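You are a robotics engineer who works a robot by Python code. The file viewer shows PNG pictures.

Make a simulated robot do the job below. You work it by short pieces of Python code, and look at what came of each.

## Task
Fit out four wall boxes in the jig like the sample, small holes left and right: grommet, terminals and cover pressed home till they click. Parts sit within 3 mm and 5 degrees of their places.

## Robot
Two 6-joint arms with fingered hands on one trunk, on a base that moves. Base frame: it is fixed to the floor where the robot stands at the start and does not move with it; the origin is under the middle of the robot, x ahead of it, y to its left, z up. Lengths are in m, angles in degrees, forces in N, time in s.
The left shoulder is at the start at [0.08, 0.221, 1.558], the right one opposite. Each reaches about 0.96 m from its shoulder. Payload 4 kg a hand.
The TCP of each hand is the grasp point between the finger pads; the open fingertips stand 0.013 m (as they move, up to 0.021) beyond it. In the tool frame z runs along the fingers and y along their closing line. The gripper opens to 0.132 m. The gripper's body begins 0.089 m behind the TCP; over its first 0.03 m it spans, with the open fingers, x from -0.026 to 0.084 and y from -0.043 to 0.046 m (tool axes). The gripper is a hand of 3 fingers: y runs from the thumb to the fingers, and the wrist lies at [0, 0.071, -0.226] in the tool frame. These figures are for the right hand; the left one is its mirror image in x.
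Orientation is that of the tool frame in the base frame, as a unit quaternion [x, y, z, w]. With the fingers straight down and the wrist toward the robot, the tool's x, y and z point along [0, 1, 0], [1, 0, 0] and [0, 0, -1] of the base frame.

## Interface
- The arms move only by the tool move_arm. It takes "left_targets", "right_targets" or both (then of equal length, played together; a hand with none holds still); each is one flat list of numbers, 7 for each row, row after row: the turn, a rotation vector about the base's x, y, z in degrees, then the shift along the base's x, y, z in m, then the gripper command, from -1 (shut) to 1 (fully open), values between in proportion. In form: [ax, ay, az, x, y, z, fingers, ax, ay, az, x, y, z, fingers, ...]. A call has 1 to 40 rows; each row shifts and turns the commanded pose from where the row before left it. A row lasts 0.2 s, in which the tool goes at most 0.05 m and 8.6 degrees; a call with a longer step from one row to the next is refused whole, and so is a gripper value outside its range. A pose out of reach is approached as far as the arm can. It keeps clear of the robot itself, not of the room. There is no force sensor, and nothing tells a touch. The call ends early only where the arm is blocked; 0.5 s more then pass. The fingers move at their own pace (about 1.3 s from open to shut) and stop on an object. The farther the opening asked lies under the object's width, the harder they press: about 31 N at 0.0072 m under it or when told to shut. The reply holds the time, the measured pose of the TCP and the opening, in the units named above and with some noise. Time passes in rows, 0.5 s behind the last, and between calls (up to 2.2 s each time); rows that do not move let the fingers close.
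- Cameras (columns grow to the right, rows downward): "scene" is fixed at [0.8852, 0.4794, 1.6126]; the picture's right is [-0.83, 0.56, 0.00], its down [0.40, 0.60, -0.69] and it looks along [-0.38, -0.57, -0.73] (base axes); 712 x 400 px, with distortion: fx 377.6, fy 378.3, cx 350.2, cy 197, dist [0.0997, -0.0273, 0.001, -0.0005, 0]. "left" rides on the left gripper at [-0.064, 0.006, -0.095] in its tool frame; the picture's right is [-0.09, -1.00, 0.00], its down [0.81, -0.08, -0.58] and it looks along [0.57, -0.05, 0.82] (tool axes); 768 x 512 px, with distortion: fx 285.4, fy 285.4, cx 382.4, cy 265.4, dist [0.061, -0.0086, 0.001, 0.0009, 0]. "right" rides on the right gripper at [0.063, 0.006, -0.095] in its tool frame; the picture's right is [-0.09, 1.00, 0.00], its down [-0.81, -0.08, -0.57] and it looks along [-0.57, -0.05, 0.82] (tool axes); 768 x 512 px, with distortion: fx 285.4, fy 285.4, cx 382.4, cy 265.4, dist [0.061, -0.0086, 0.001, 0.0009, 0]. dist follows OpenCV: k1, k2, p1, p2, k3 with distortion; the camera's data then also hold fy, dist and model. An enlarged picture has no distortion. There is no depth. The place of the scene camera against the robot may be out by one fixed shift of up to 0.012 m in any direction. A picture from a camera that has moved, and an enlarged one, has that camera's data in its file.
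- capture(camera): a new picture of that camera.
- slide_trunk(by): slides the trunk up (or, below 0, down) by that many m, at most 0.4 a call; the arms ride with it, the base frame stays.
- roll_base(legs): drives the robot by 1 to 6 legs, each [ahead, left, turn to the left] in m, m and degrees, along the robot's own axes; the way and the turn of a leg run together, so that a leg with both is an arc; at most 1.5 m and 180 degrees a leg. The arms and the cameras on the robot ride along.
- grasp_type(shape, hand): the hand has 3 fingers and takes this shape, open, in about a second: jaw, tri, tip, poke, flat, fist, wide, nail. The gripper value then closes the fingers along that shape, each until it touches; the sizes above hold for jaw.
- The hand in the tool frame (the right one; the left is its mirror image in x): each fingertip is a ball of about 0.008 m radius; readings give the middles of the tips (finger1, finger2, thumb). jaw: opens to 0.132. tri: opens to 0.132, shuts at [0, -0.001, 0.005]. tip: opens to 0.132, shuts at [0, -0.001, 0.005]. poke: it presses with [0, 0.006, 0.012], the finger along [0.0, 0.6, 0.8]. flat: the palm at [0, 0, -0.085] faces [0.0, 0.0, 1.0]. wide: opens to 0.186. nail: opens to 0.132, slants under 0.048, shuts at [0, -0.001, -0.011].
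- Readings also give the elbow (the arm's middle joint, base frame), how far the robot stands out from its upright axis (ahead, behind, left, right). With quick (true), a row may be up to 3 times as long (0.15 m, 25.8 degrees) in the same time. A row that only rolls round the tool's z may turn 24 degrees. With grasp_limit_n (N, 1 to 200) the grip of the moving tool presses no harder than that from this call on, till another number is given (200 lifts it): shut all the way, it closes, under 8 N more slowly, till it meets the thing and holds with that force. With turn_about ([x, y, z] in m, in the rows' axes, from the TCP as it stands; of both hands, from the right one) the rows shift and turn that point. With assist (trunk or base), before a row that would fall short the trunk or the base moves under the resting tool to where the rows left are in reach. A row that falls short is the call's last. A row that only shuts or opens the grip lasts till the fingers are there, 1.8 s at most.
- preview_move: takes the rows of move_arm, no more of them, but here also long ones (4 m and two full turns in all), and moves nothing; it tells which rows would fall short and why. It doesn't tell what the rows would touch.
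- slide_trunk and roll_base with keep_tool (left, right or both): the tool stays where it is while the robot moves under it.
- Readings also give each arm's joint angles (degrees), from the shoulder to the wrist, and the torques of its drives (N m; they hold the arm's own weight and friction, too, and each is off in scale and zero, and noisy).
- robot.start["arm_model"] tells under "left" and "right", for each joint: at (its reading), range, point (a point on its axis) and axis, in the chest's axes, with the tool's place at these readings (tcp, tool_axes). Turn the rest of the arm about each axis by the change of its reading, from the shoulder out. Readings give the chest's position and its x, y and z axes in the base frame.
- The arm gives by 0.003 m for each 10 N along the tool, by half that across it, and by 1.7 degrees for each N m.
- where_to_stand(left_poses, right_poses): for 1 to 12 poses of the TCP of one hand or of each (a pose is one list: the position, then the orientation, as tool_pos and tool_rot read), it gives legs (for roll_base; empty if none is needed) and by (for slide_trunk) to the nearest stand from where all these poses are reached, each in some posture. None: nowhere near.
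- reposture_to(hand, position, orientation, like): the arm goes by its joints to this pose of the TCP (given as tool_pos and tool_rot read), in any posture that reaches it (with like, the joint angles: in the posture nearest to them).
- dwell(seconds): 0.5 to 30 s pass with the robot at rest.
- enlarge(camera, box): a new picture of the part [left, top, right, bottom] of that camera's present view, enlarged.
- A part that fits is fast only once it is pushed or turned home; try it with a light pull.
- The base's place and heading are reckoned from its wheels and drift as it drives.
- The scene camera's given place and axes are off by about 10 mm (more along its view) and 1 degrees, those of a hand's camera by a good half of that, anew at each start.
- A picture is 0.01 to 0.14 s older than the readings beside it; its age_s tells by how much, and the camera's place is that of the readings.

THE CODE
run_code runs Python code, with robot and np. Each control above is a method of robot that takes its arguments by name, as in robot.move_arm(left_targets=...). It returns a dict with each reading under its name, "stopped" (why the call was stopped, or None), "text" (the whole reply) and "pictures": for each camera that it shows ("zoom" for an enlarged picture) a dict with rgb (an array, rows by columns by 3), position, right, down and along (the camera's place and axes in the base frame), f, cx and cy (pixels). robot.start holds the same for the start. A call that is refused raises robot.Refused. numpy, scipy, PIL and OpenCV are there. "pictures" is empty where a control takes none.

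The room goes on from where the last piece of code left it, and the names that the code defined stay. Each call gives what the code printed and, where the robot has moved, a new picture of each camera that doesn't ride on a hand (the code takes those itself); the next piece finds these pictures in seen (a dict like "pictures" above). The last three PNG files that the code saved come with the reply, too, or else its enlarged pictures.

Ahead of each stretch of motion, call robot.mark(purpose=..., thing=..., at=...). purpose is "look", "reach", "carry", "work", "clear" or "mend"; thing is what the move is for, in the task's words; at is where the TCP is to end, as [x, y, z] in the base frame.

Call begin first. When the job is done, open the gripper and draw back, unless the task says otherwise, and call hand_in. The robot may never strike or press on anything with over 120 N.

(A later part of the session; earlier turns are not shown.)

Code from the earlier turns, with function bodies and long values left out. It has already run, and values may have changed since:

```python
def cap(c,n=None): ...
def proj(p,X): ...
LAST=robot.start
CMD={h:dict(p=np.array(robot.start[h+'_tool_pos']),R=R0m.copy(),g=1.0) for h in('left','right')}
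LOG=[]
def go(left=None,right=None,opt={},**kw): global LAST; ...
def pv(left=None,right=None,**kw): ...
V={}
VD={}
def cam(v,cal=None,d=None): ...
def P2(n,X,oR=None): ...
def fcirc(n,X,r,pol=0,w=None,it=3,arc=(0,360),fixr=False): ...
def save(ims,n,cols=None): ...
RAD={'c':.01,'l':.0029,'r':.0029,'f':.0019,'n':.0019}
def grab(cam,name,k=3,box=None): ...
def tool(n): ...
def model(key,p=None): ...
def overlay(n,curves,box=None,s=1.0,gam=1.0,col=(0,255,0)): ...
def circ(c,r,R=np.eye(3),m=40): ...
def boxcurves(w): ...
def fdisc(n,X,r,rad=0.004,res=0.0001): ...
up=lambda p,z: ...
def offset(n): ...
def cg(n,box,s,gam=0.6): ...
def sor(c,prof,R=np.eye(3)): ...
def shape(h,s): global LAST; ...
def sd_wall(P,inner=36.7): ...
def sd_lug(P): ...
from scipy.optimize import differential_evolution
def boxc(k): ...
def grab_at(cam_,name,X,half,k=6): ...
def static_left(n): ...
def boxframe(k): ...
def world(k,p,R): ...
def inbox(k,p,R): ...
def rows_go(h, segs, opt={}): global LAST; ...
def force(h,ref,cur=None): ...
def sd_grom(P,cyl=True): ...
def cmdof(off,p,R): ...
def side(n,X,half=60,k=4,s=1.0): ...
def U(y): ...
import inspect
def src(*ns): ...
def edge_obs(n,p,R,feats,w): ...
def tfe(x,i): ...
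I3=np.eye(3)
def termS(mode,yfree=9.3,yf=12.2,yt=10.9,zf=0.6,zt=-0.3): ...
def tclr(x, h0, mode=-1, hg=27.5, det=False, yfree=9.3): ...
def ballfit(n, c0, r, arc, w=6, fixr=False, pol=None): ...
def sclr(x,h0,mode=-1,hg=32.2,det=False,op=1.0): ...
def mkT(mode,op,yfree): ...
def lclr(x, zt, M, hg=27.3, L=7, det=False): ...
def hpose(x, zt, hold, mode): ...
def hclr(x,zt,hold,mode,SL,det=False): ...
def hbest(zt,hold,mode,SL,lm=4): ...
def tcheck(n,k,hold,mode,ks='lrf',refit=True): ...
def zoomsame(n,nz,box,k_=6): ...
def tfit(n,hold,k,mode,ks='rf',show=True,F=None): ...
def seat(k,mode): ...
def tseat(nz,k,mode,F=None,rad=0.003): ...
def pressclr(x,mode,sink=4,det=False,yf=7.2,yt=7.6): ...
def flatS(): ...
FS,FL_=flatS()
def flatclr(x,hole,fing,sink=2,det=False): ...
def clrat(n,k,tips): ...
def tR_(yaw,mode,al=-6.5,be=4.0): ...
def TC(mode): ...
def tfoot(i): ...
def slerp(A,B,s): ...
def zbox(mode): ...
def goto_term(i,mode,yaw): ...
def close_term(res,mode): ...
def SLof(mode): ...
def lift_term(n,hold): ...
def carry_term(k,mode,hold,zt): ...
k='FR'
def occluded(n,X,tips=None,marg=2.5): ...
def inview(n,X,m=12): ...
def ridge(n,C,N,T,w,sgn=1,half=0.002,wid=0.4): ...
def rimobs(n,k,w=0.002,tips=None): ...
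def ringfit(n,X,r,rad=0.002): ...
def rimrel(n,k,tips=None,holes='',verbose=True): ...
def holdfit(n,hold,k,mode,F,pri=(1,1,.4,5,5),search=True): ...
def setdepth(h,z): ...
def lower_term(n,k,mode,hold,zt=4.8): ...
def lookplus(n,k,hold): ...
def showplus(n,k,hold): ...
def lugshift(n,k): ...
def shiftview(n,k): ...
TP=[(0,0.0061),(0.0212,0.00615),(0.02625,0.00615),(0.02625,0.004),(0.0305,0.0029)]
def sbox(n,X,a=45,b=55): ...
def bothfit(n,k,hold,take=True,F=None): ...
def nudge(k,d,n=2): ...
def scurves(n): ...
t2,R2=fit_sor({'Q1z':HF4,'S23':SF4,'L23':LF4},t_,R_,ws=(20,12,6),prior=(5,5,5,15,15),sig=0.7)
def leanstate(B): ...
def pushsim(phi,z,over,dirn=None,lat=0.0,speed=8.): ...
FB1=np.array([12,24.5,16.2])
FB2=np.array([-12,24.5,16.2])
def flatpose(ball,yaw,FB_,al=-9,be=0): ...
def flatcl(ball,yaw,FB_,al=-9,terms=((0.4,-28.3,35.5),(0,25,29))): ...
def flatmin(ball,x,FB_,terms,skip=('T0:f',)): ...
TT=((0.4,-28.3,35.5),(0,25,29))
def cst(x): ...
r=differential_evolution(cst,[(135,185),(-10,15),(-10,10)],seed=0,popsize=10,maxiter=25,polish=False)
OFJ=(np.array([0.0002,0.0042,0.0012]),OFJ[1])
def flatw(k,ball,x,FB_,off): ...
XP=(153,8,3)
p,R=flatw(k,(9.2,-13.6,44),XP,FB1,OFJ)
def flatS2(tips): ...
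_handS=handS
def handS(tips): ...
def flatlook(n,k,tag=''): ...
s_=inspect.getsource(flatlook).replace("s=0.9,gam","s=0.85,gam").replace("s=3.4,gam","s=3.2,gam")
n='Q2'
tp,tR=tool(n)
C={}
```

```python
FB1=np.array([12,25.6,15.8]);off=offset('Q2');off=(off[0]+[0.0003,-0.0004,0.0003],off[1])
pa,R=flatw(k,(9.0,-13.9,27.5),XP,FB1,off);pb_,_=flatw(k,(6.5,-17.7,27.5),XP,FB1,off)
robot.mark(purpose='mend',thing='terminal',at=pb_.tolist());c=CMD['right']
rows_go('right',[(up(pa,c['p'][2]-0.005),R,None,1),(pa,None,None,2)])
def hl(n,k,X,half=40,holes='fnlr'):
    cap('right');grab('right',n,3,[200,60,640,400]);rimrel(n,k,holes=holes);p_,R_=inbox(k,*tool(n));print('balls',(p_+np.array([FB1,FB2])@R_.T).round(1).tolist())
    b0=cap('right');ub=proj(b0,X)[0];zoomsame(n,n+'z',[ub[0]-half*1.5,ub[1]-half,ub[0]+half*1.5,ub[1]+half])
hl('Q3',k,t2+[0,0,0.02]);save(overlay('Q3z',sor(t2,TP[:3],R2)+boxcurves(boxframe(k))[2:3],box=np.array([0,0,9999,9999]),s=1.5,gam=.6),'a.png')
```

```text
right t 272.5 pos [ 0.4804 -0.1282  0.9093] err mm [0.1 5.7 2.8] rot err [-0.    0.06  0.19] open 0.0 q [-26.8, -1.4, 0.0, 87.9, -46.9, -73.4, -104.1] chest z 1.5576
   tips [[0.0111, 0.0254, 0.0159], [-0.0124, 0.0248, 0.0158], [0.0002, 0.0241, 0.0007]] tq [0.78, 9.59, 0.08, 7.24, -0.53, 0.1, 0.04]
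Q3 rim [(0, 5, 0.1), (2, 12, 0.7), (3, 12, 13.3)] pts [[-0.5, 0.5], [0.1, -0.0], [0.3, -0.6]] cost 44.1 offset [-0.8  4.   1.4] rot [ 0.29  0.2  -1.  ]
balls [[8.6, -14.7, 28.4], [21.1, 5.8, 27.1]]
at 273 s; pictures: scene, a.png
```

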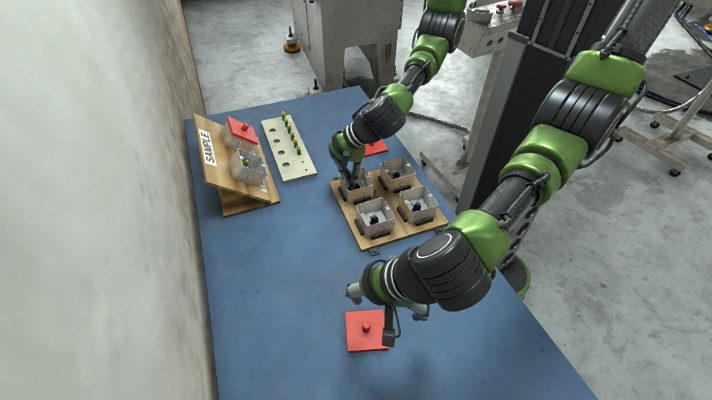

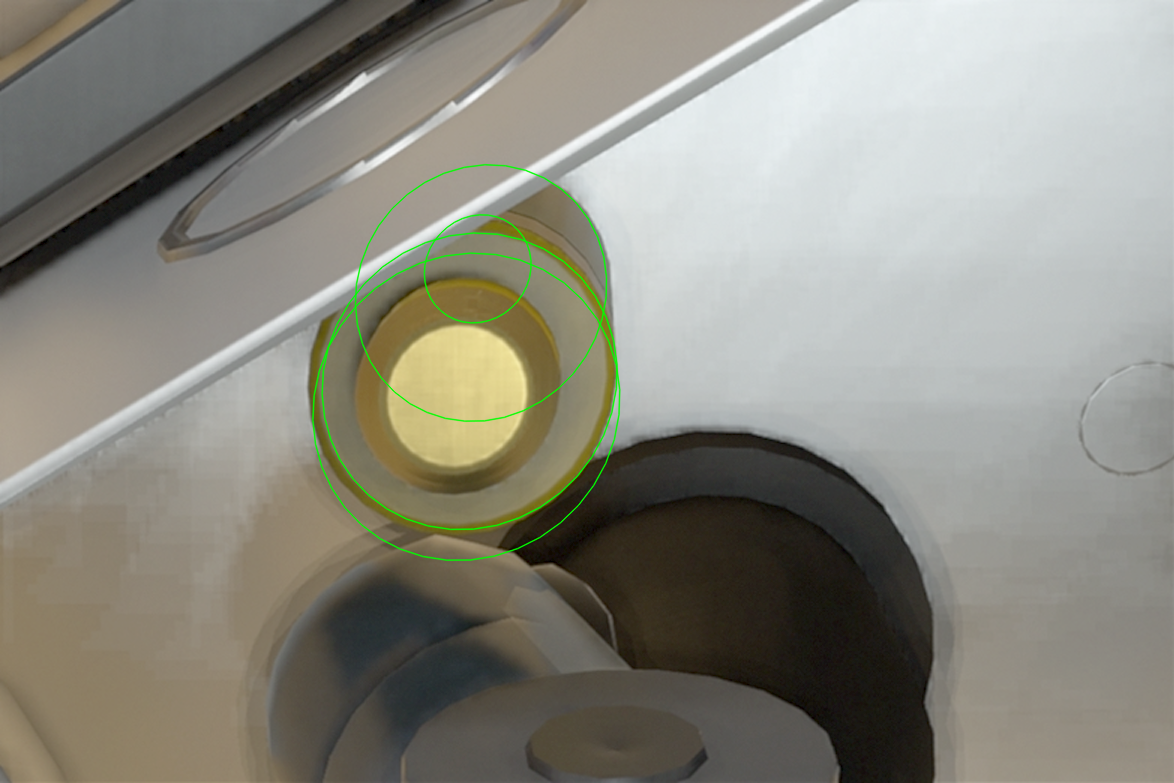

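```python
print(force('right',LOG[-2],LOG[-1]));VD.pop('Q3');save(overlay('Q3',boxcurves(boxframe(k))+[circ(world(k,np.array([25*s_,0,0]),I3)[0],0.0029) for s_ in(1,-1)],box=np.array([200,50,1350,950]),s=1.3,gam=.6),'a.png')
grab_at('left','L24',boxc(k)+[0,-0.01,0.045],24,6);static_left('L24');print(lugshift('L24',k))
save([np.ascontiguousarray(cg(m_,[0,0,9999,9999],2.1,.6)[::-1,::-1]) for m_ in('L23','L24')],'b.png')
```

```text
(array([ 0.3, -0.3, -0.7]), array([ 0.12,  0.73, -0.37,  0.01, -0.  , -0.07]))
[[ 1.994  -2.5364]
 [ 2.5839 -2.3347]]
at 273 s; pictures: a.png
```

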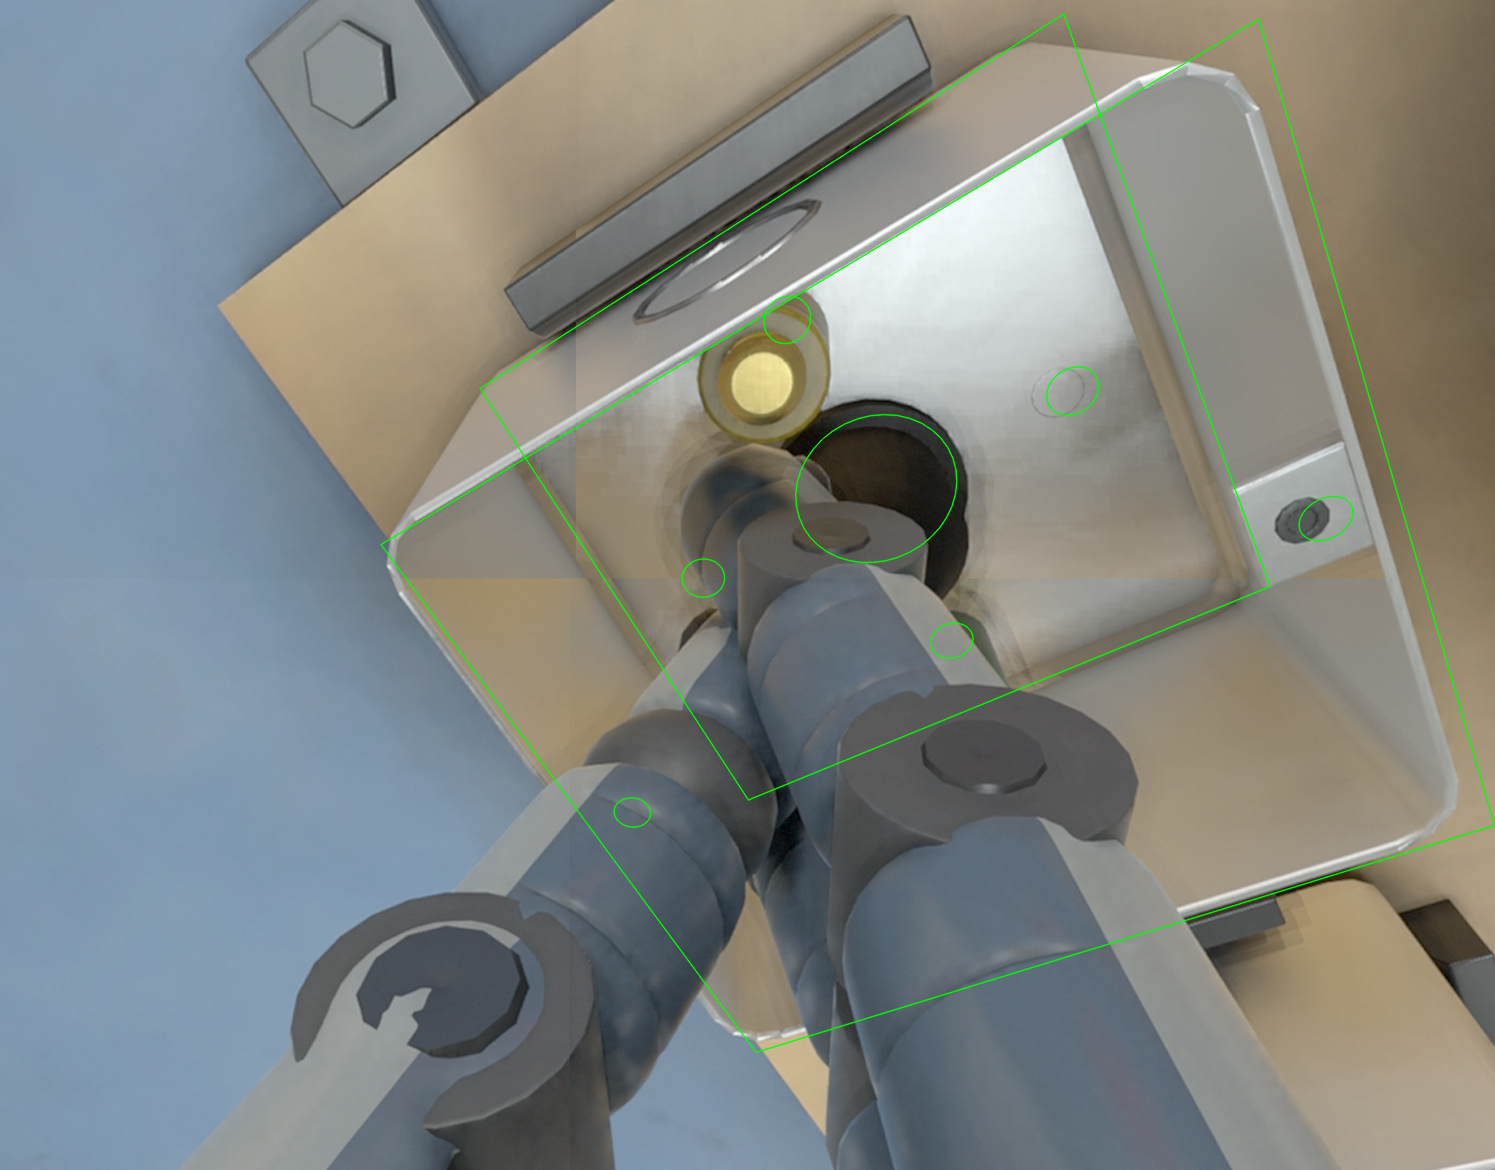

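```python
rimrel('Q3',k,holes='fn');p_,R_=inbox(k,*tool('Q3'));b=p_+R_@FB1;print(b.round(1))
d=np.array([6.6,-17.6,27.5])-b;d[2]=min(d[2],0);print(d.round(1));nudge(k,d,3)
hl('Q4',k,t2+[0,0,0.02],holes='fn');save(overlay('Q4z',sor(t2,TP[1:3],R2)+sor(seat(k,1)+[0,0,0.0017],TP[2:3])+boxcurves(boxframe(k))[2:3],box=np.array([0,0,9999,9999]),s=1.5,gam=.6),'a.png')
save(side('L25',boxc(k)+[0,-0.02,0.045],14,6,2.4),'b.png')
```

```text
Q3 rim [(0, 5, -0.2), (2, 12, 0.1), (3, 12, 0.5)] pts [[0.2, -0.0], [-0.1, -0.2]] cost 4.5 offset [-0.2  6.   0.9] rot [-0.22  0.    0.27]
[  8.8 -13.4  27.8]
[-2.2 -4.2 -0.3]
right t 273.5 pos [ 0.4769 -0.1313  0.9071] err mm [-0.2  6.2  0.9] rot err [-0.    0.06  0.19] open 0.0 q [-26.5, -2.1, 0.0, 88.5, -46.8, -73.1, -104.2] chest z 1.5576
   tips [[0.0111, 0.0254, 0.0159], [-0.0124, 0.0248, 0.0158], [0.0002, 0.0241, 0.0007]] tq [1.2, 8.0, -0.48, 6.92, -0.6, -0.07, -0.04]
Q4 rim [(0, 5, -0.2), (2, 12, 0.1), (3, 15, 0.2)] pts [[0.2, 0.0], [-0.0, -0.3]] cost 4.3 offset [-0.5  6.4  0.5] rot [-0.22 -0.08  0.51]
balls [[6.2, -17.3, 27.1], [18.2, 3.5, 25.7]]
at 274 s; pictures: scene, a.png, b.png
```

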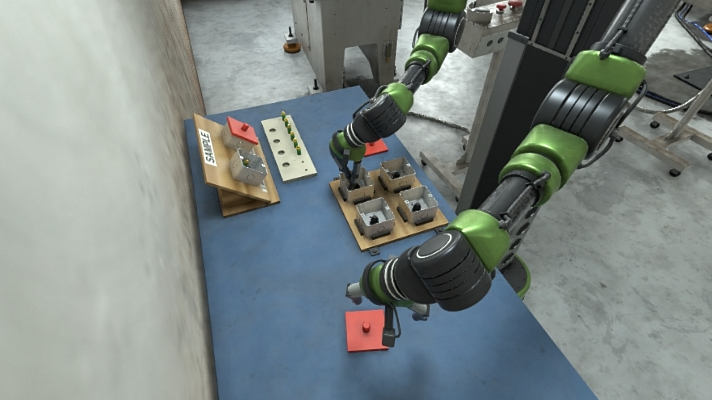

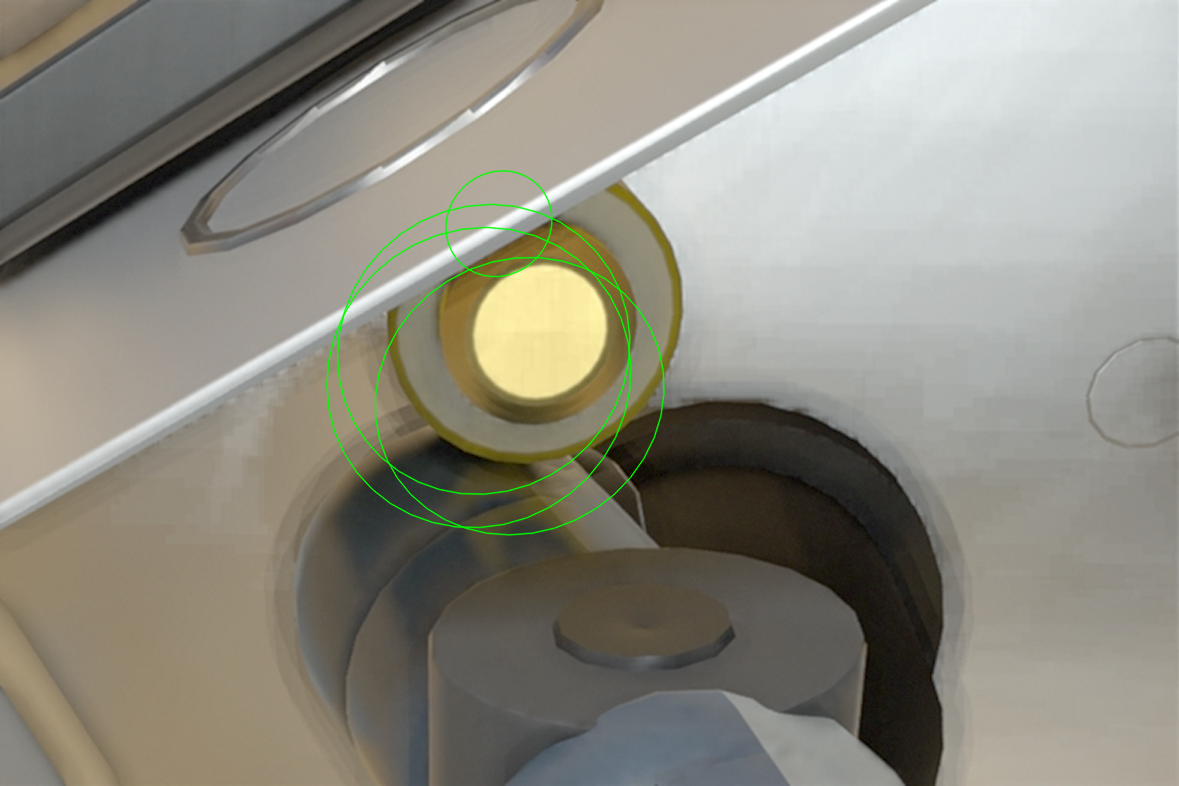

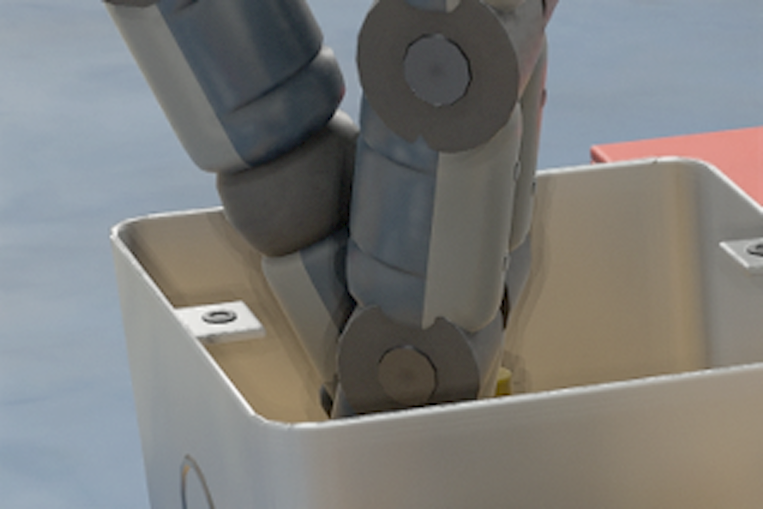

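```python
off=offset('Q4');off=(off[0]+[0,-0.0006,0.0003],off[1]);XR=(140,-9,0)
p1_,R1_=flatw(k,(8.6,-14.3,30),XP,FB1,off);p2_,R2_=flatw(k,(7,-16,44),(149,3,2),FB1,off);p3_,R3_=flatw(k,(-0.5,-24.5,46),XR,FB1,off)
robot.mark(purpose='reach',thing='terminal',at=p3_.tolist());W=[(p1_,R1_,None,0.004),(p2_,R2_,None,0.012),(p3_,R3_,None,0.012)];pv(None,W);go(None,W)
hl('Q5',k,seat(k,1)+[0,0,0.02],holes='fn');save(overlay('Q5z',sor(seat(k,1)+[0,0,0.0017],TP[2:3])+boxcurves(boxframe(k))[2:3],box=np.array([0,0,9999,9999]),s=1.,gam=.6),'a.png')
cap('scene');grab_at('scene','Q5S',seat(k,1)+[0,0,0.03],16,6);shiftview('Q5S',k)
save([side('L26',boxc(k)+[0,-0.02,0.045],14,6,2.4),overlay('Q5S',sor(seat(k,1)+[0,0,0.0017],TP[:3]),box=sbox('Q5S',seat(k,1)+[0,0,.02],60,55),s=5,gam=.6)],'b.png')
```

```text
7 rows every row is in reach
right fingertips at the last pose, as now bent (base frame): [[0.443, -0.132, 0.907], [0.462, -0.118, 0.908], [0.454, -0.128, 0.922]]
right t 275.5 pos [ 0.4675 -0.1458  0.9207] err mm [-1.4  6.3  2.8] rot err [0.06 0.04 0.14] open 0.0 q [-15.5, -0.3, 0.0, 92.1, -29.2, -81.2, -108.1] chest z 1.5576
Q5 rim [(0, 2, -0.1), (2, 12, 0.5), (3, 15, 0.3)] pts [[-0.1, 0.2], [0.2, -0.2], [0.1, -0.2]] cost 3.1 offset [0.2 6.6 1.1] rot [-0.34 -0.17  0.51]
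balls [[0.0, -23.6, 46.1], [16.3, -5.9, 45.6]]
at 275 s; pictures: scene, a.png, b.png
```

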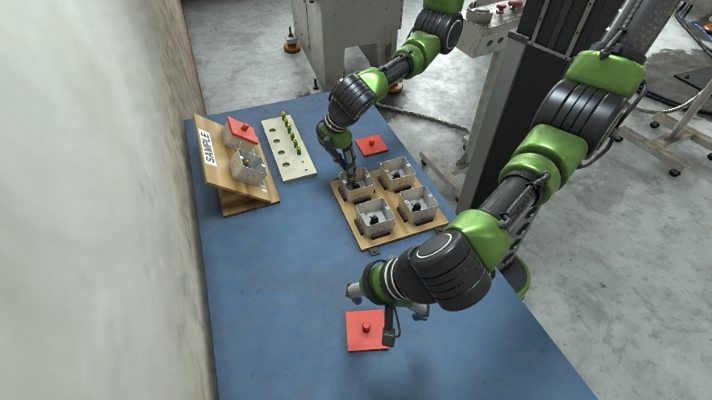

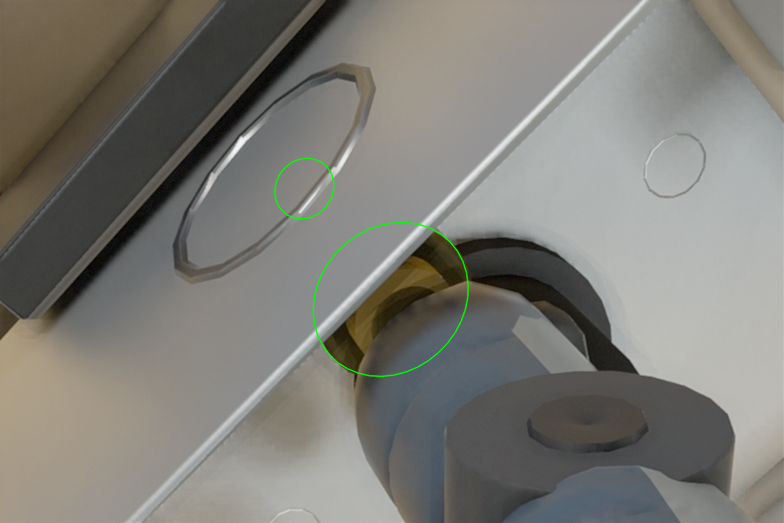

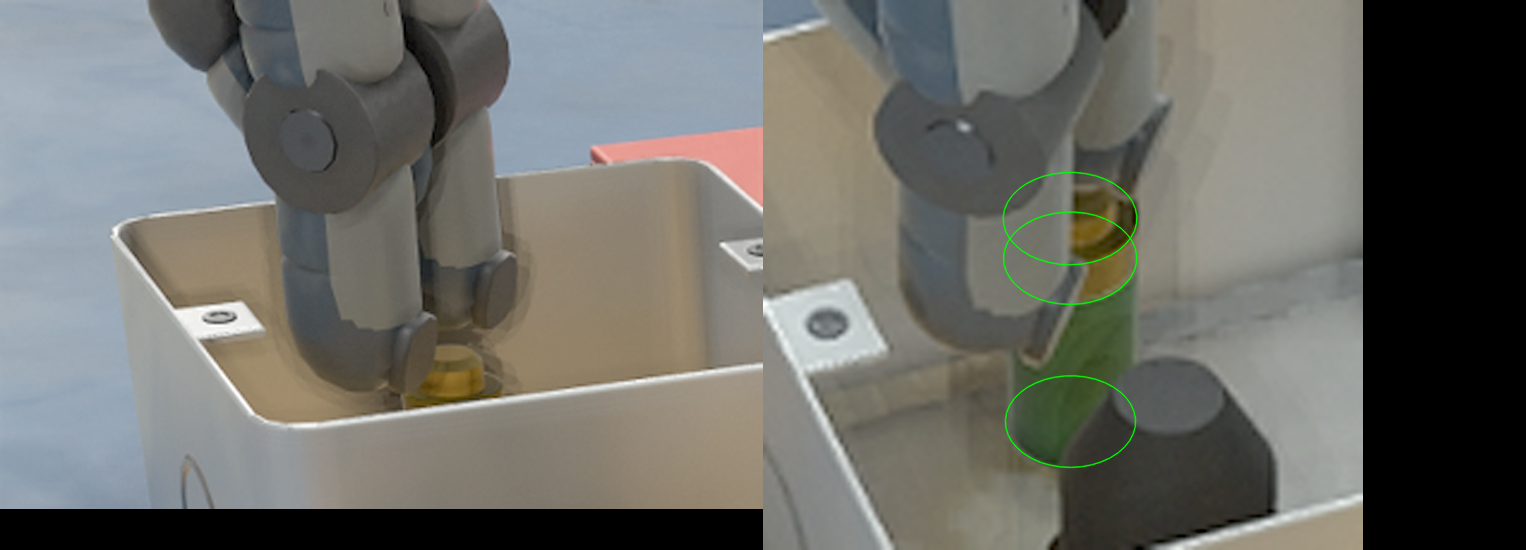

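```python
off=offset('Q5');off=(off[0]+[0,-0.0003,0],off[1]);ref=LAST
pa,R=flatw(k,(-0.3,-24.8,39),XR,FB1,off);pb_,_=flatw(k,(-0.3,-24.8,26.5),XR,FB1,off)
robot.mark(purpose='work',thing='terminal',at=pb_.tolist())
rows_go('right',[(pa,R,None,2),(pb_,None,None,4)]);print(force('right',ref,LAST))
def presslook(n,k,mode):
    hl(n,k,seat(k,mode)+[0,0,0.02],holes='fn');cap('scene');grab_at('scene',n+'S',seat(k,1)+[0,0,0.03],16,6);shiftview(n+'S',k)
    save([side(n+'L',boxc(k)+[0,-0.02,0.045],14,6,2.4),overlay(n+'S',sor(seat(k,1)+[0,0,0.0017],TP[:1]),box=sbox(n+'S',seat(k,1)+[0,0,.02],60,55),s=5,gam=.6)],'b.png')
    save(overlay(n+'z',sor(seat(k,mode)+[0,0,0.0017],TP[:3]),box=np.array([0,0,9999,9999]),s=1.,gam=.6),'a.png')
presslook('Q6',k,1)
```

```text
right t 277.2 pos [ 0.4695 -0.147   0.911 ] err mm [ 1.2  5.9 12.9] rot err [0.67 0.6  0.25] open 0.0 q [-14.5, 0.7, 0.0, 89.3, -28.0, -79.8, -108.6] chest z 1.5573
   tips [[0.0111, 0.0254, 0.0159], [-0.0124, 0.0248, 0.0158], [0.0002, 0.0241, 0.0007]] tq [1.44, 0.93, -0.12, -1.3, -0.47, 0.96, 0.42]
(array([-6.9,  2.6, 29.9]), array([-1.16, -0.21,  0.09, -0.02,  0.  ,  0.02]))
Q6 rim [(2, 12, 0.9), (3, 15, 0.3)] pts [[-0.2, 0.2], [0.2, -0.4], [0.2, -0.2]] cost 5.5 offset [ 1.5  6.8 12.1] rot [-0.42 -0.03  0.39]
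balls [[0.7, -24.0, 37.9], [16.9, -6.2, 37.2]]
at 277 s; pictures: scene, b.png, a.png
```

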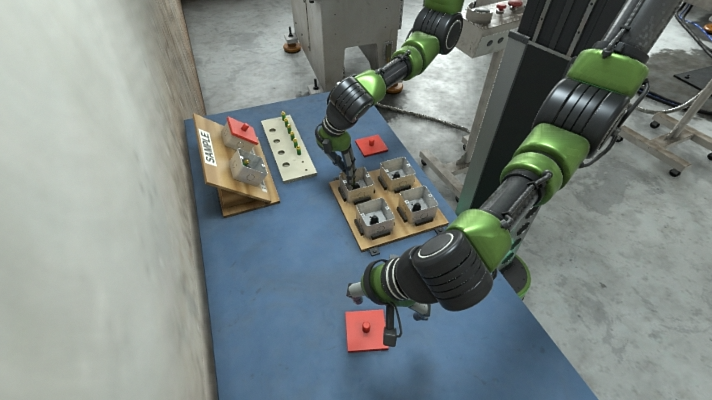

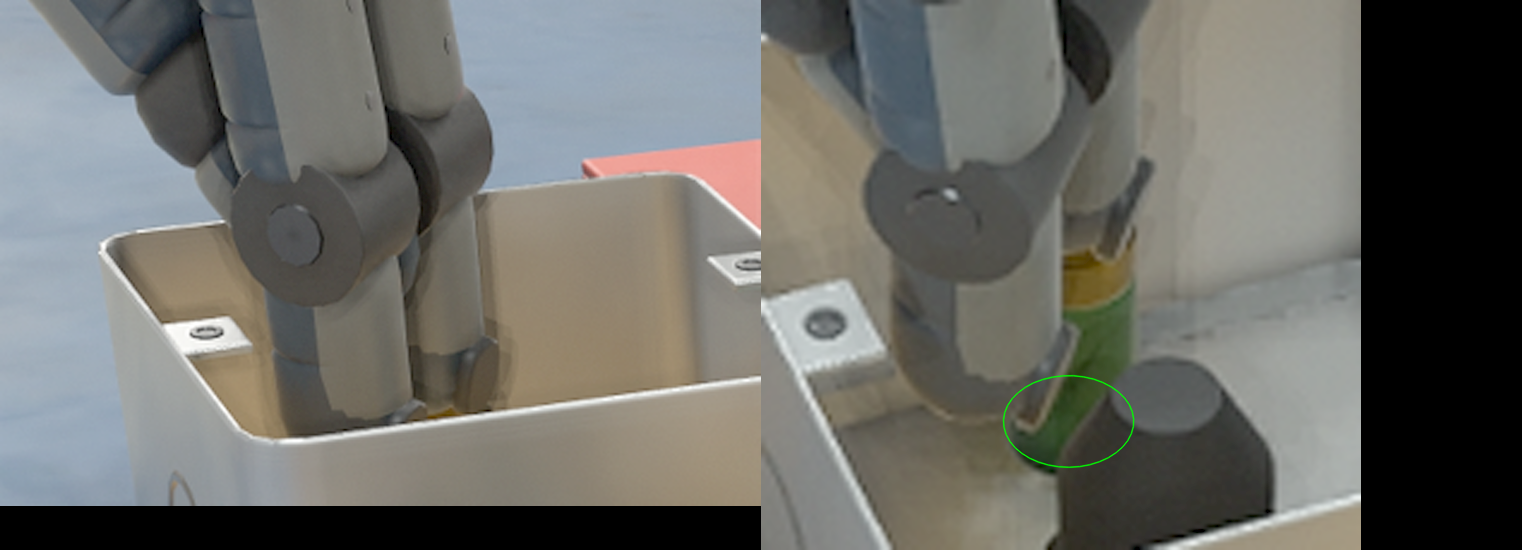

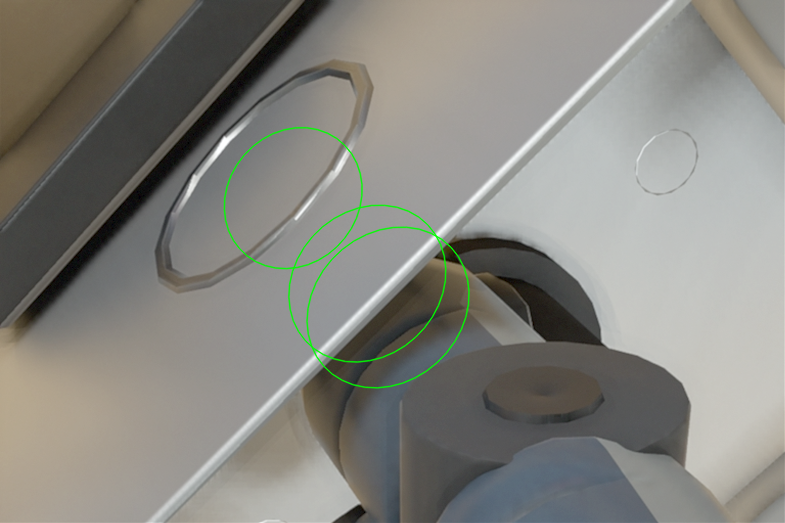

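```python
pc_,_=flatw(k,(-0.6,-25.1,22.5),XR,FB1,off);rows_go('right',[(pc_,None,None,2)]);print(force('right',ref,LAST))
pu,_=flatw(k,(-0.5,-24.0,48),XR,FB1,off);robot.mark(purpose='clear',thing='terminal',at=pu.tolist());rows_go('right',[(pu,None,None,4)])
hl('Q7',k,seat(k,1)+[0,0,0.02],holes='fn');cap('scene');grab_at('scene','Q7S',seat(k,1)+[0,0,0.03],16,6);shiftview('Q7S',k);side('L27',boxc(k)+[0,-0.02,0.045],14,6,2.4)
ims=[]
for m_ in('L26','L27'):
    X=model('bxj'+k+'.f');b=fdisc(m_,X,RAD['f'],0.0025);b,rr,e=fcirc(m_,b,RAD['f'],1,w=0.0008,fixr=True);d=P2(m_,b)-P2(m_,X);V[m_]['cx']+=d[0];V[m_]['cy']+=d[1];print(d)
    ims.append(np.ascontiguousarray(overlay(m_,sor(seat(k,1)+[0,0,0.0017],TP[2:]),box=sbox(m_,seat(k,1)+[0,0,.032],30,25),s=8,gam=.5)[::-1,::-1]))
save(ims,'a.png');save([overlay(m_,sor(seat(k,1)+[0,0,0.0017],TP[:3]),box=sbox(m_,seat(k,1)+[0,0,.015],30,40),s=9,gam=.5) for m_ in('Q5S','Q7S')],'b.png')
```

```text
right t 278.3 pos [ 0.4681 -0.1453  0.9109] err mm [ 0.2  7.9 16.8] rot err [0.93 0.93 0.26] open 0.0 q [-14.4, 0.9, 0.0, 89.0, -27.6, -79.9, -108.7] chest z 1.5573
   tips [[0.0115, 0.0217, 0.0159], [-0.0124, 0.0242, 0.0164], [-0.0002, 0.0214, 0.001]] tq [2.21, -1.41, 0.0, -3.9, -1.24, 1.37, 0.54]
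(array([-10.1,   5.9,  39.2]), array([-1.93, -0.31,  0.13, -0.04, -0.02,  0.07]))
right t 279.7 pos [ 0.468  -0.1456  0.922 ] err mm [-0.3  6.5  2.4] rot err [ 0.15  0.34 -0.1 ] open 0.0 q [-15.3, -0.2, 0.0, 92.2, -28.7, -81.8, -108.4] chest z 1.5576
   tips [[0.0115, 0.0159, 0.0153], [-0.0119, 0.0225, 0.016], [-0.0005, 0.0221, 0.0025]] tq [1.31, 9.47, 0.15, 7.91, -0.46, 0.09, 0.0]
Q7 rim [(0, 2, -0.1), (2, 12, 0.4), (3, 10, 0.4)] pts [[-0.1, -0.0], [0.1, -0.3]] cost 3.9 offset [0.8 6.6 0.9] rot [-0.27 -0.09 -0.01]
balls [[0.1, -23.2, 47.9], [16.5, -5.7, 47.3]]
[ 2.4691 -2.1109]
[-0.1201 -2.5888]
at 280 s; pictures: scene, a.png, b.png
```

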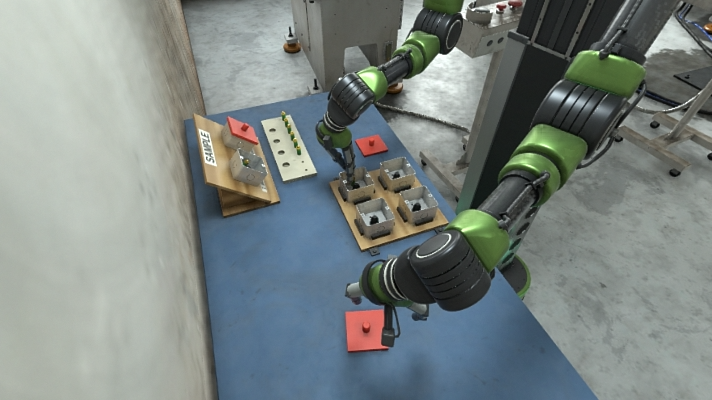

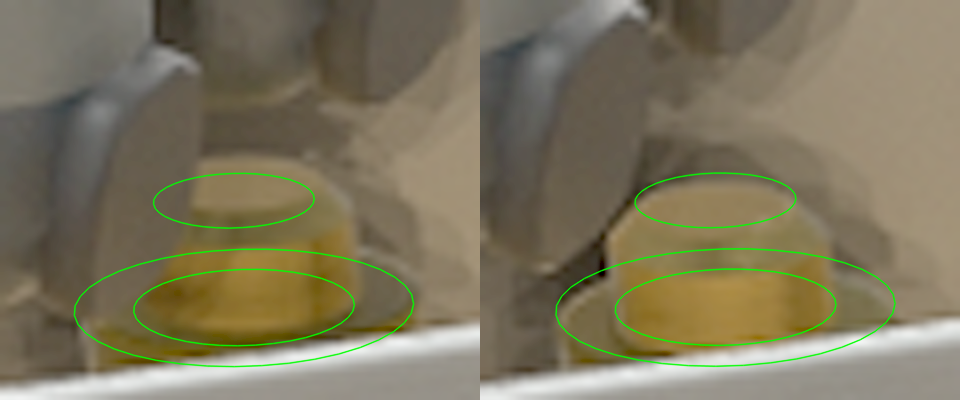

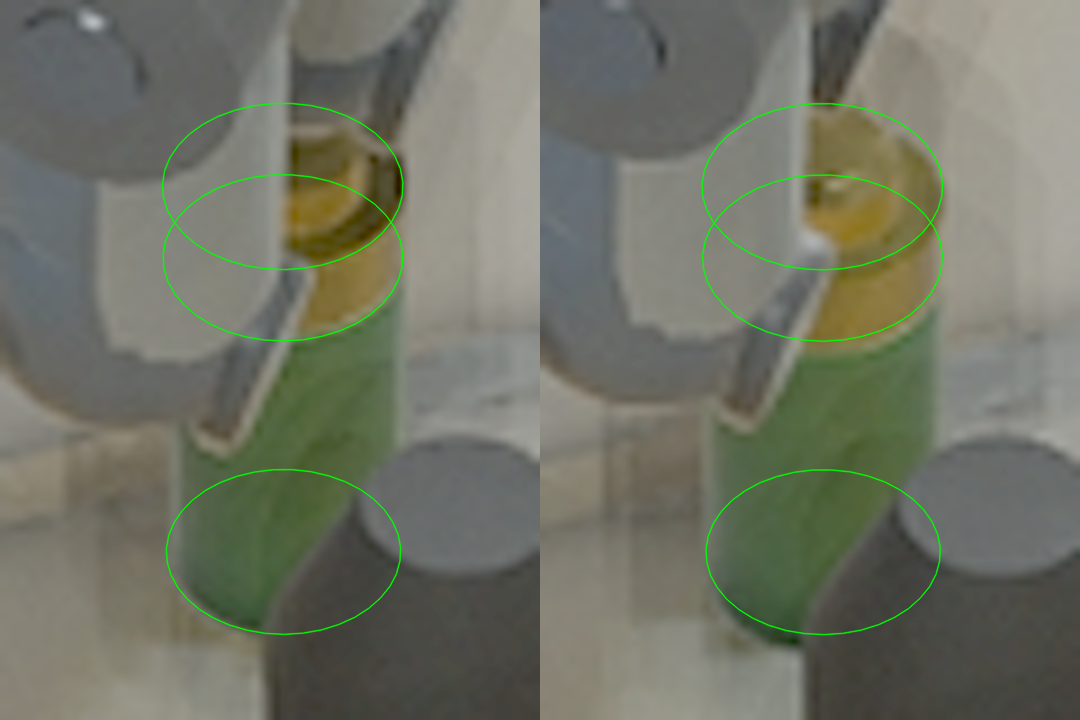

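```python
TT2=((0,-25,32.3),(0,25,33.3))
for yw in(130,140,150,160):
    for al in(-9,-5):
        print(yw,al,'L',{q:v for q,v in flatmin((0,24.8,37.5),(yw,al,0),FB2,TT2,('T1:g',)).items() if v<3},'R',{q:v for q,v in flatmin((0,-24.8,37.5),(yw,al,0),np.array([12,24.5,16.2]),TT2,('T0:f',)).items() if v<3})
tp,tR=tool('Q7');print([ballfit('Q7',c0,8,(150,330),w=9,fixr=True)[:3] for c0 in([12,17,15.5],[12,21,15.5])])
save(cg('Q7',[250,50,1150,900],1.2,.6),'a.png')
```

```text
130 -9 L {'w:g': 0.4, 'w:gn': 2.7, 'l:f': 2.5, 'T1:gn': -0.4} R {'w:f': 1.7, 'T0:fn': -0.1}
130 -5 L {'w:g': -0.4, 'l:f': 2.4, 'T1:gn': -1.0} R {'w:f': 1.7, 'T0:fn': -0.6}
140 -9 L {'w:g': 0.5, 'T1:gn': -0.4} R {'w:f': 1.7, 'T0:fn': -0.1}
140 -5 L {'w:g': -0.1, 'T1:gn': -0.9} R {'w:f': 1.7, 'T0:fn': -0.7}
150 -9 L {'w:g': 0.7, 'T1:gn': -0.4} R {'w:f': 1.7, 'g:gn': 0.0, 'T0:fn': -0.2}
150 -5 L {'w:g': 0.3, 'T1:gn': -0.9} R {'w:f': 1.7, 'g:gn': -0.0, 'T0:fn': -0.7}
160 -9 L {'w:g': 0.9, 'g:f': 1.3, 'T1:gn': -0.3} R {'w:f': 1.7, 'g:g': 1.3, 'g:gn': -0.2, 'T0:fn': -0.2}
160 -5 L {'w:g': 0.6, 'g:f': 1.3, 'T1:gn': -0.9} R {'w:f': 1.7, 'g:g': 1.3, 'g:gn': -0.6, 'T0:fn': -0.7}
[(array([11.8, 18.4, 15.3]), np.float64(7.98), 0.95), (array([11.9, 21.1, 15.5]), np.float64(7.89), 0.46)]
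at 280 s; pictures: a.png
```

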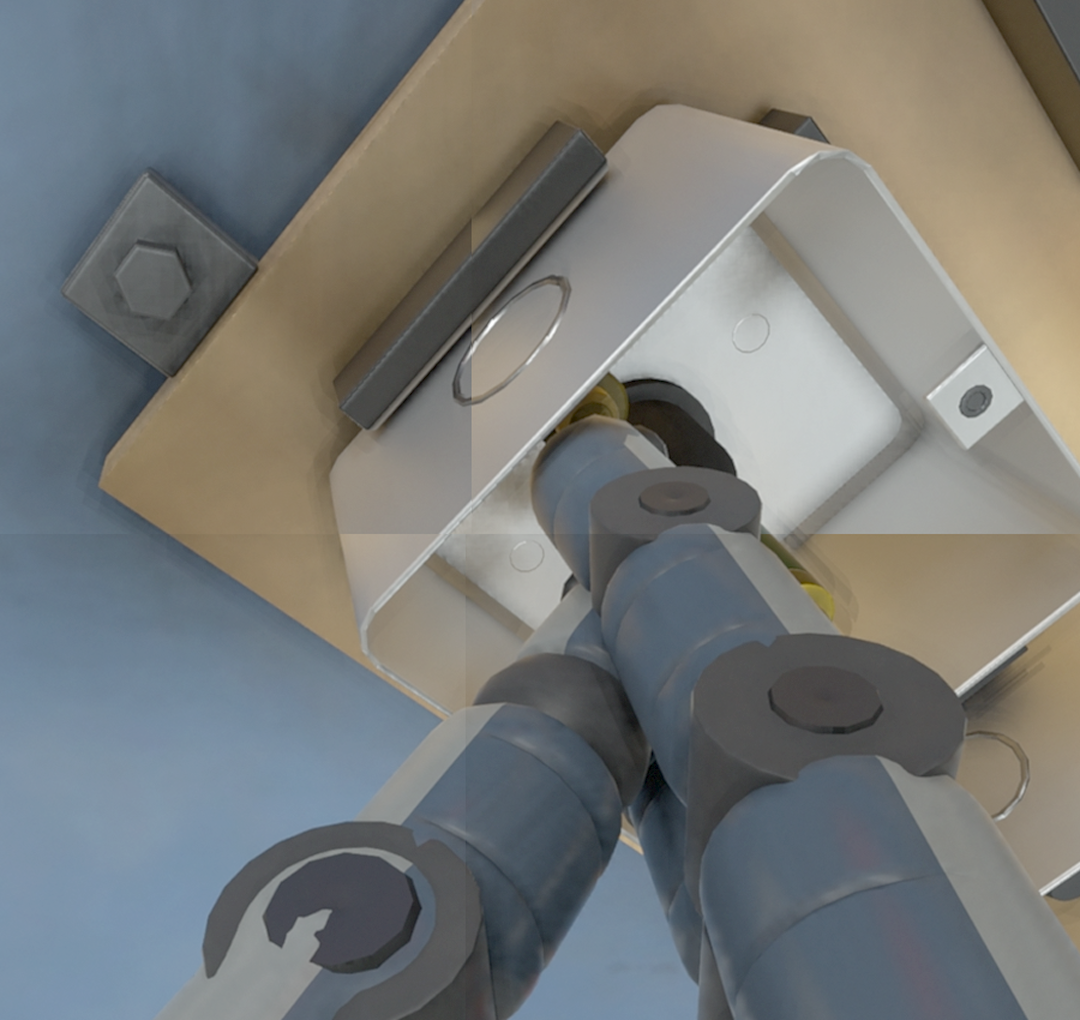

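```python
off=offset('Q7');XL=(145,-9,0);FB2=np.array([-12,23.5,16.0])
p,R=flatw(k,(0,24.0,45),XL,FB2,(off[0]+[0,-0.0012,0],off[1]));robot.mark(purpose='reach',thing='terminal',at=p.tolist());c=CMD['right']
go(None,[(0.5*(c['p']+p)+[0,0,0.003],slerp(c['R'],R,.5),None,0.012),(p,R,None,0.012)]);print(LAST['right_fingertips'])
FB1=np.array(LAST['right_fingertips'][0])*1000;flatlook('Q8',k)
save(overlay('Q8',sor(seat(k,-1)+[0,0,0.0017],TP[:3]),box=np.array([450,300,1000,800]),s=2,gam=.6),'b.png')
```

```text
right t 281.6 pos [ 0.4617 -0.1106  0.9172] err mm [ 0.1  6.  -0.1] rot err [-0.05 -0.15 -0.19] open 0.0 q [-20.8, -0.1, 0.0, 91.6, -29.3, -80.8, -108.0] chest z 1.5577
[[0.0127, 0.0228, 0.016], [-0.0118, 0.0252, 0.0156], [0.0003, 0.0236, 0.0013]]
Q8 rim [(0, 6, 0.5), (2, 12, 0.2), (3, 15, 0.9)] pts [[0.3, 0.1], [-0.2, -0.3], [-0.5, 0.3], [0.1, -0.3]] cost 9.4 offset [0.5 7.  0.4] rot [-0.18  0.07 -0.1 ]
balls in box [[-14.2, 4.9, 44.3], [-2.0, 26.3, 45.1]] nominal [[-14.2, 4.9, 44.3], [-0.5, 25.5, 44.4]]
at 282 s; pictures: scene, a.png, b.png
```

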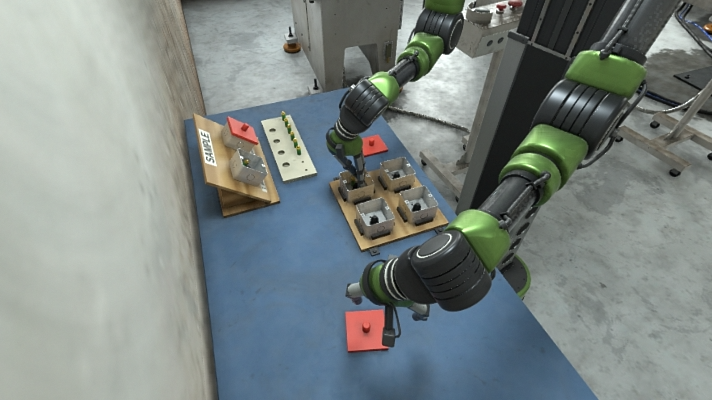

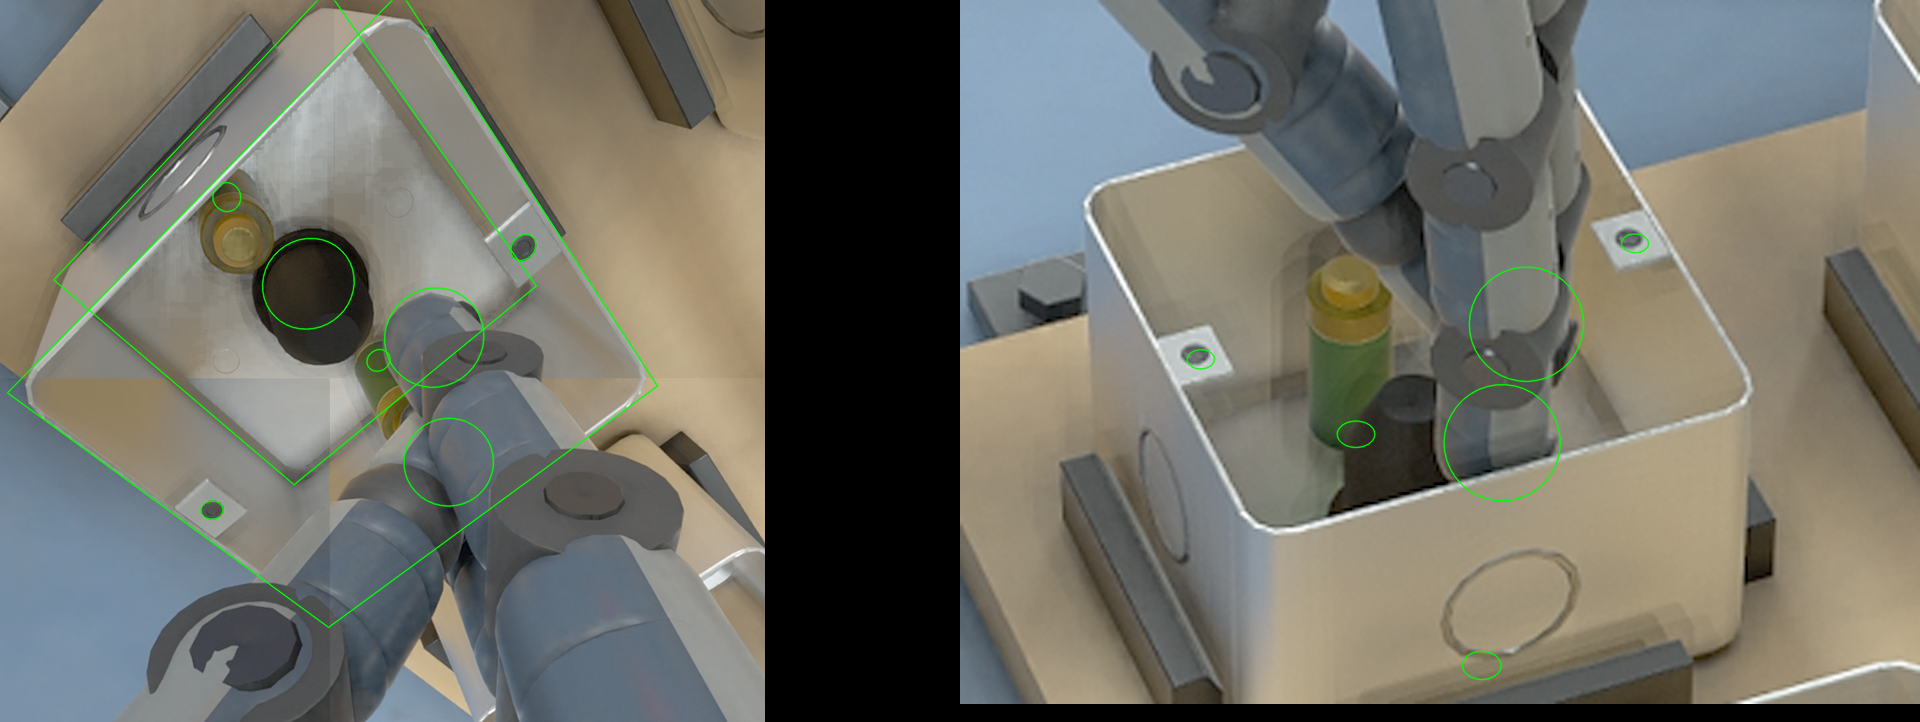

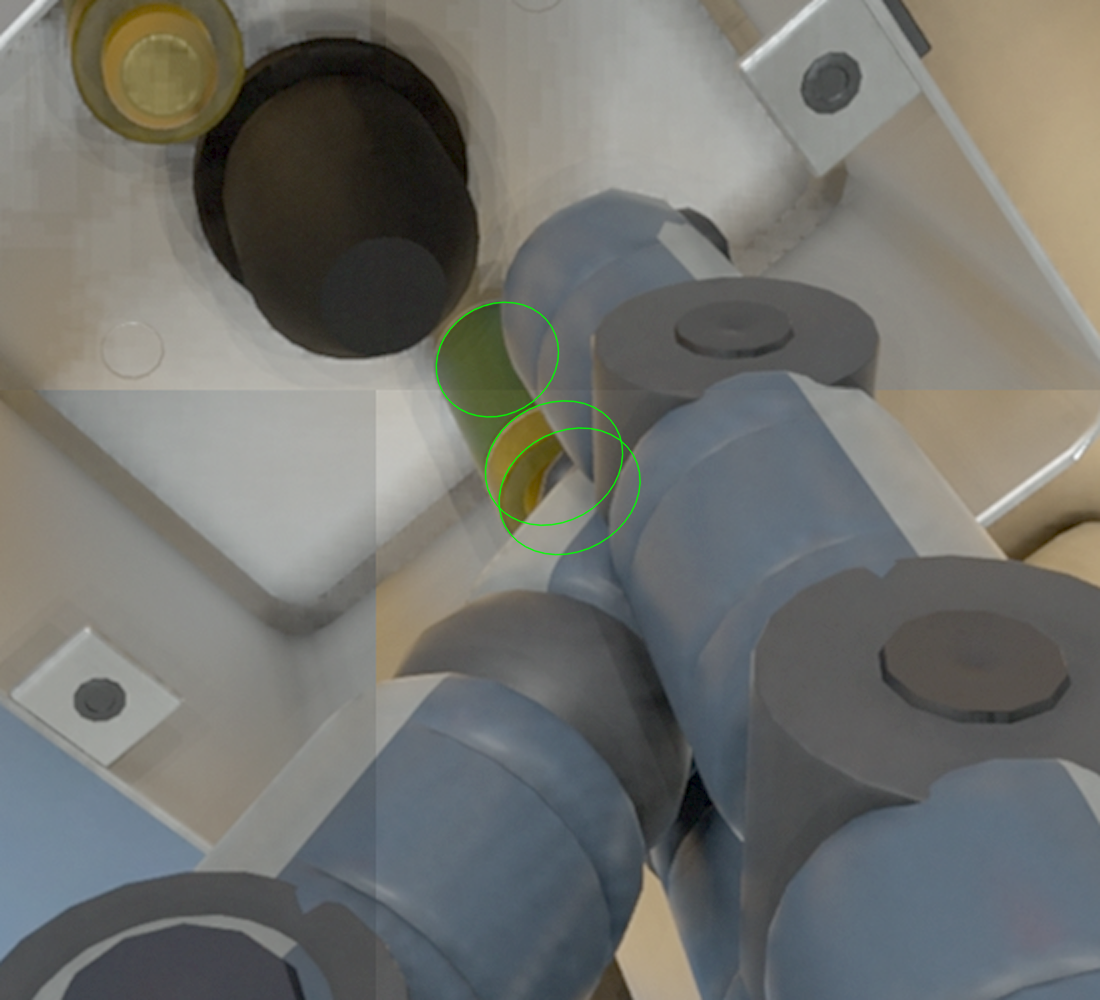

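```python
def zoomat(n,X,half=25):
    b0=cap('right');ub=proj(b0,X)[0];zoomsame(n,n+'z',[ub[0]-half*1.5,ub[1]-half,ub[0]+half*1.5,ub[1]+half]);return n+'z'
zoomat('Q8',seat(k,-1)+[0,0,0.012])
FB2=np.array([-12,24.8,15.8]);off=offset('Q8');off=(off[0]+[0,-0.0003,0.0004],off[1]);ref=LAST
pa,R=flatw(k,(-0.7,24.5,41.5),XL,FB2,off);pb_,_=flatw(k,(-0.9,24.2,23.5),XL,FB2,off);pu,_=flatw(k,(0,24,47),XL,FB2,off)
robot.mark(purpose='work',thing='terminal',at=pb_.tolist())
rows_go('right',[(pa,R,None,1),(pb_,None,None,5)]);print(force('right',ref,LAST))
cap('right');grab('right','Q9',3,[200,60,640,400]);rimrel('Q9',k,holes='fn');p_,R_=inbox(k,*tool('Q9'));print((p_+R_@FB2).round(1))
robot.mark(purpose='clear',thing='terminal',at=pu.tolist());rows_go('right',[(pu,None,None,4)])
cap('right');grab('right','Q10',3,[200,60,640,400]);rimrel('Q10',k,holes='fn');zoomat('Q10',seat(k,-1)+[0,0,0.012])
save([overlay(m_,sor(seat(k,-1)+[0,0,0.0017],TP[:3]),box=np.array([80,0,400,300]),s=2.8,gam=.5) for m_ in('Q8z','Q10z')],'a.png')
```

```text
right t 283.4 pos [ 0.4625 -0.111   0.9099] err mm [ 0.6  7.4 14.3] rot err [1.64 0.04 0.19] open 0.0 q [-19.3, 0.5, 0.0, 89.5, -27.4, -78.5, -108.9] chest z 1.5588
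   tips [[0.0127, 0.0228, 0.016], [-0.0114, 0.0242, 0.0157], [0.0003, 0.0236, 0.0013]] tq [1.33, -1.32, 0.2, -2.73, -0.6, 0.44, 0.14]
(array([-5.2,  3.8, 31.9]), array([-1.31,  0.45, -0.31, -0.02, -0.02,  0.01]))
Q9 rim [(0, 5, -1.4), (2, 9, 0.0), (3, 15, 1.1)] pts [[0.2, -0.6], [0.1, 0.4], [-0.1, -0.5]] cost 14.7 offset [ 2.1  7.3 14.6] rot [-0.23  0.03  0.14]
[ 0.2 25.4 38.1]
right t 284.9 pos [ 0.4619 -0.1136  0.9224] err mm [-0.8  5.2  3.3] rot err [-0.08  0.02 -0.02] open 0.0 q [-20.4, 0.0, 0.0, 92.1, -29.0, -81.4, -109.0] chest z 1.5587
   tips [[0.0127, 0.0228, 0.016], [-0.0125, 0.0217, 0.0162], [0.0001, 0.023, 0.001]] tq [0.19, 9.49, -0.09, 7.29, -0.4, -0.09, 0.1]
Q10 rim [(0, 6, 0.2), (2, 12, 0.2), (3, 15, 0.9)] pts [[0.1, -0.1], [0.1, -0.1], [-0.4, 0.3], [-0.1, -0.4]] cost 6.8 offset [-0.8  6.5  1.8] rot [-0.09  0.07  0.05]
at 285 s; pictures: scene, a.png
```

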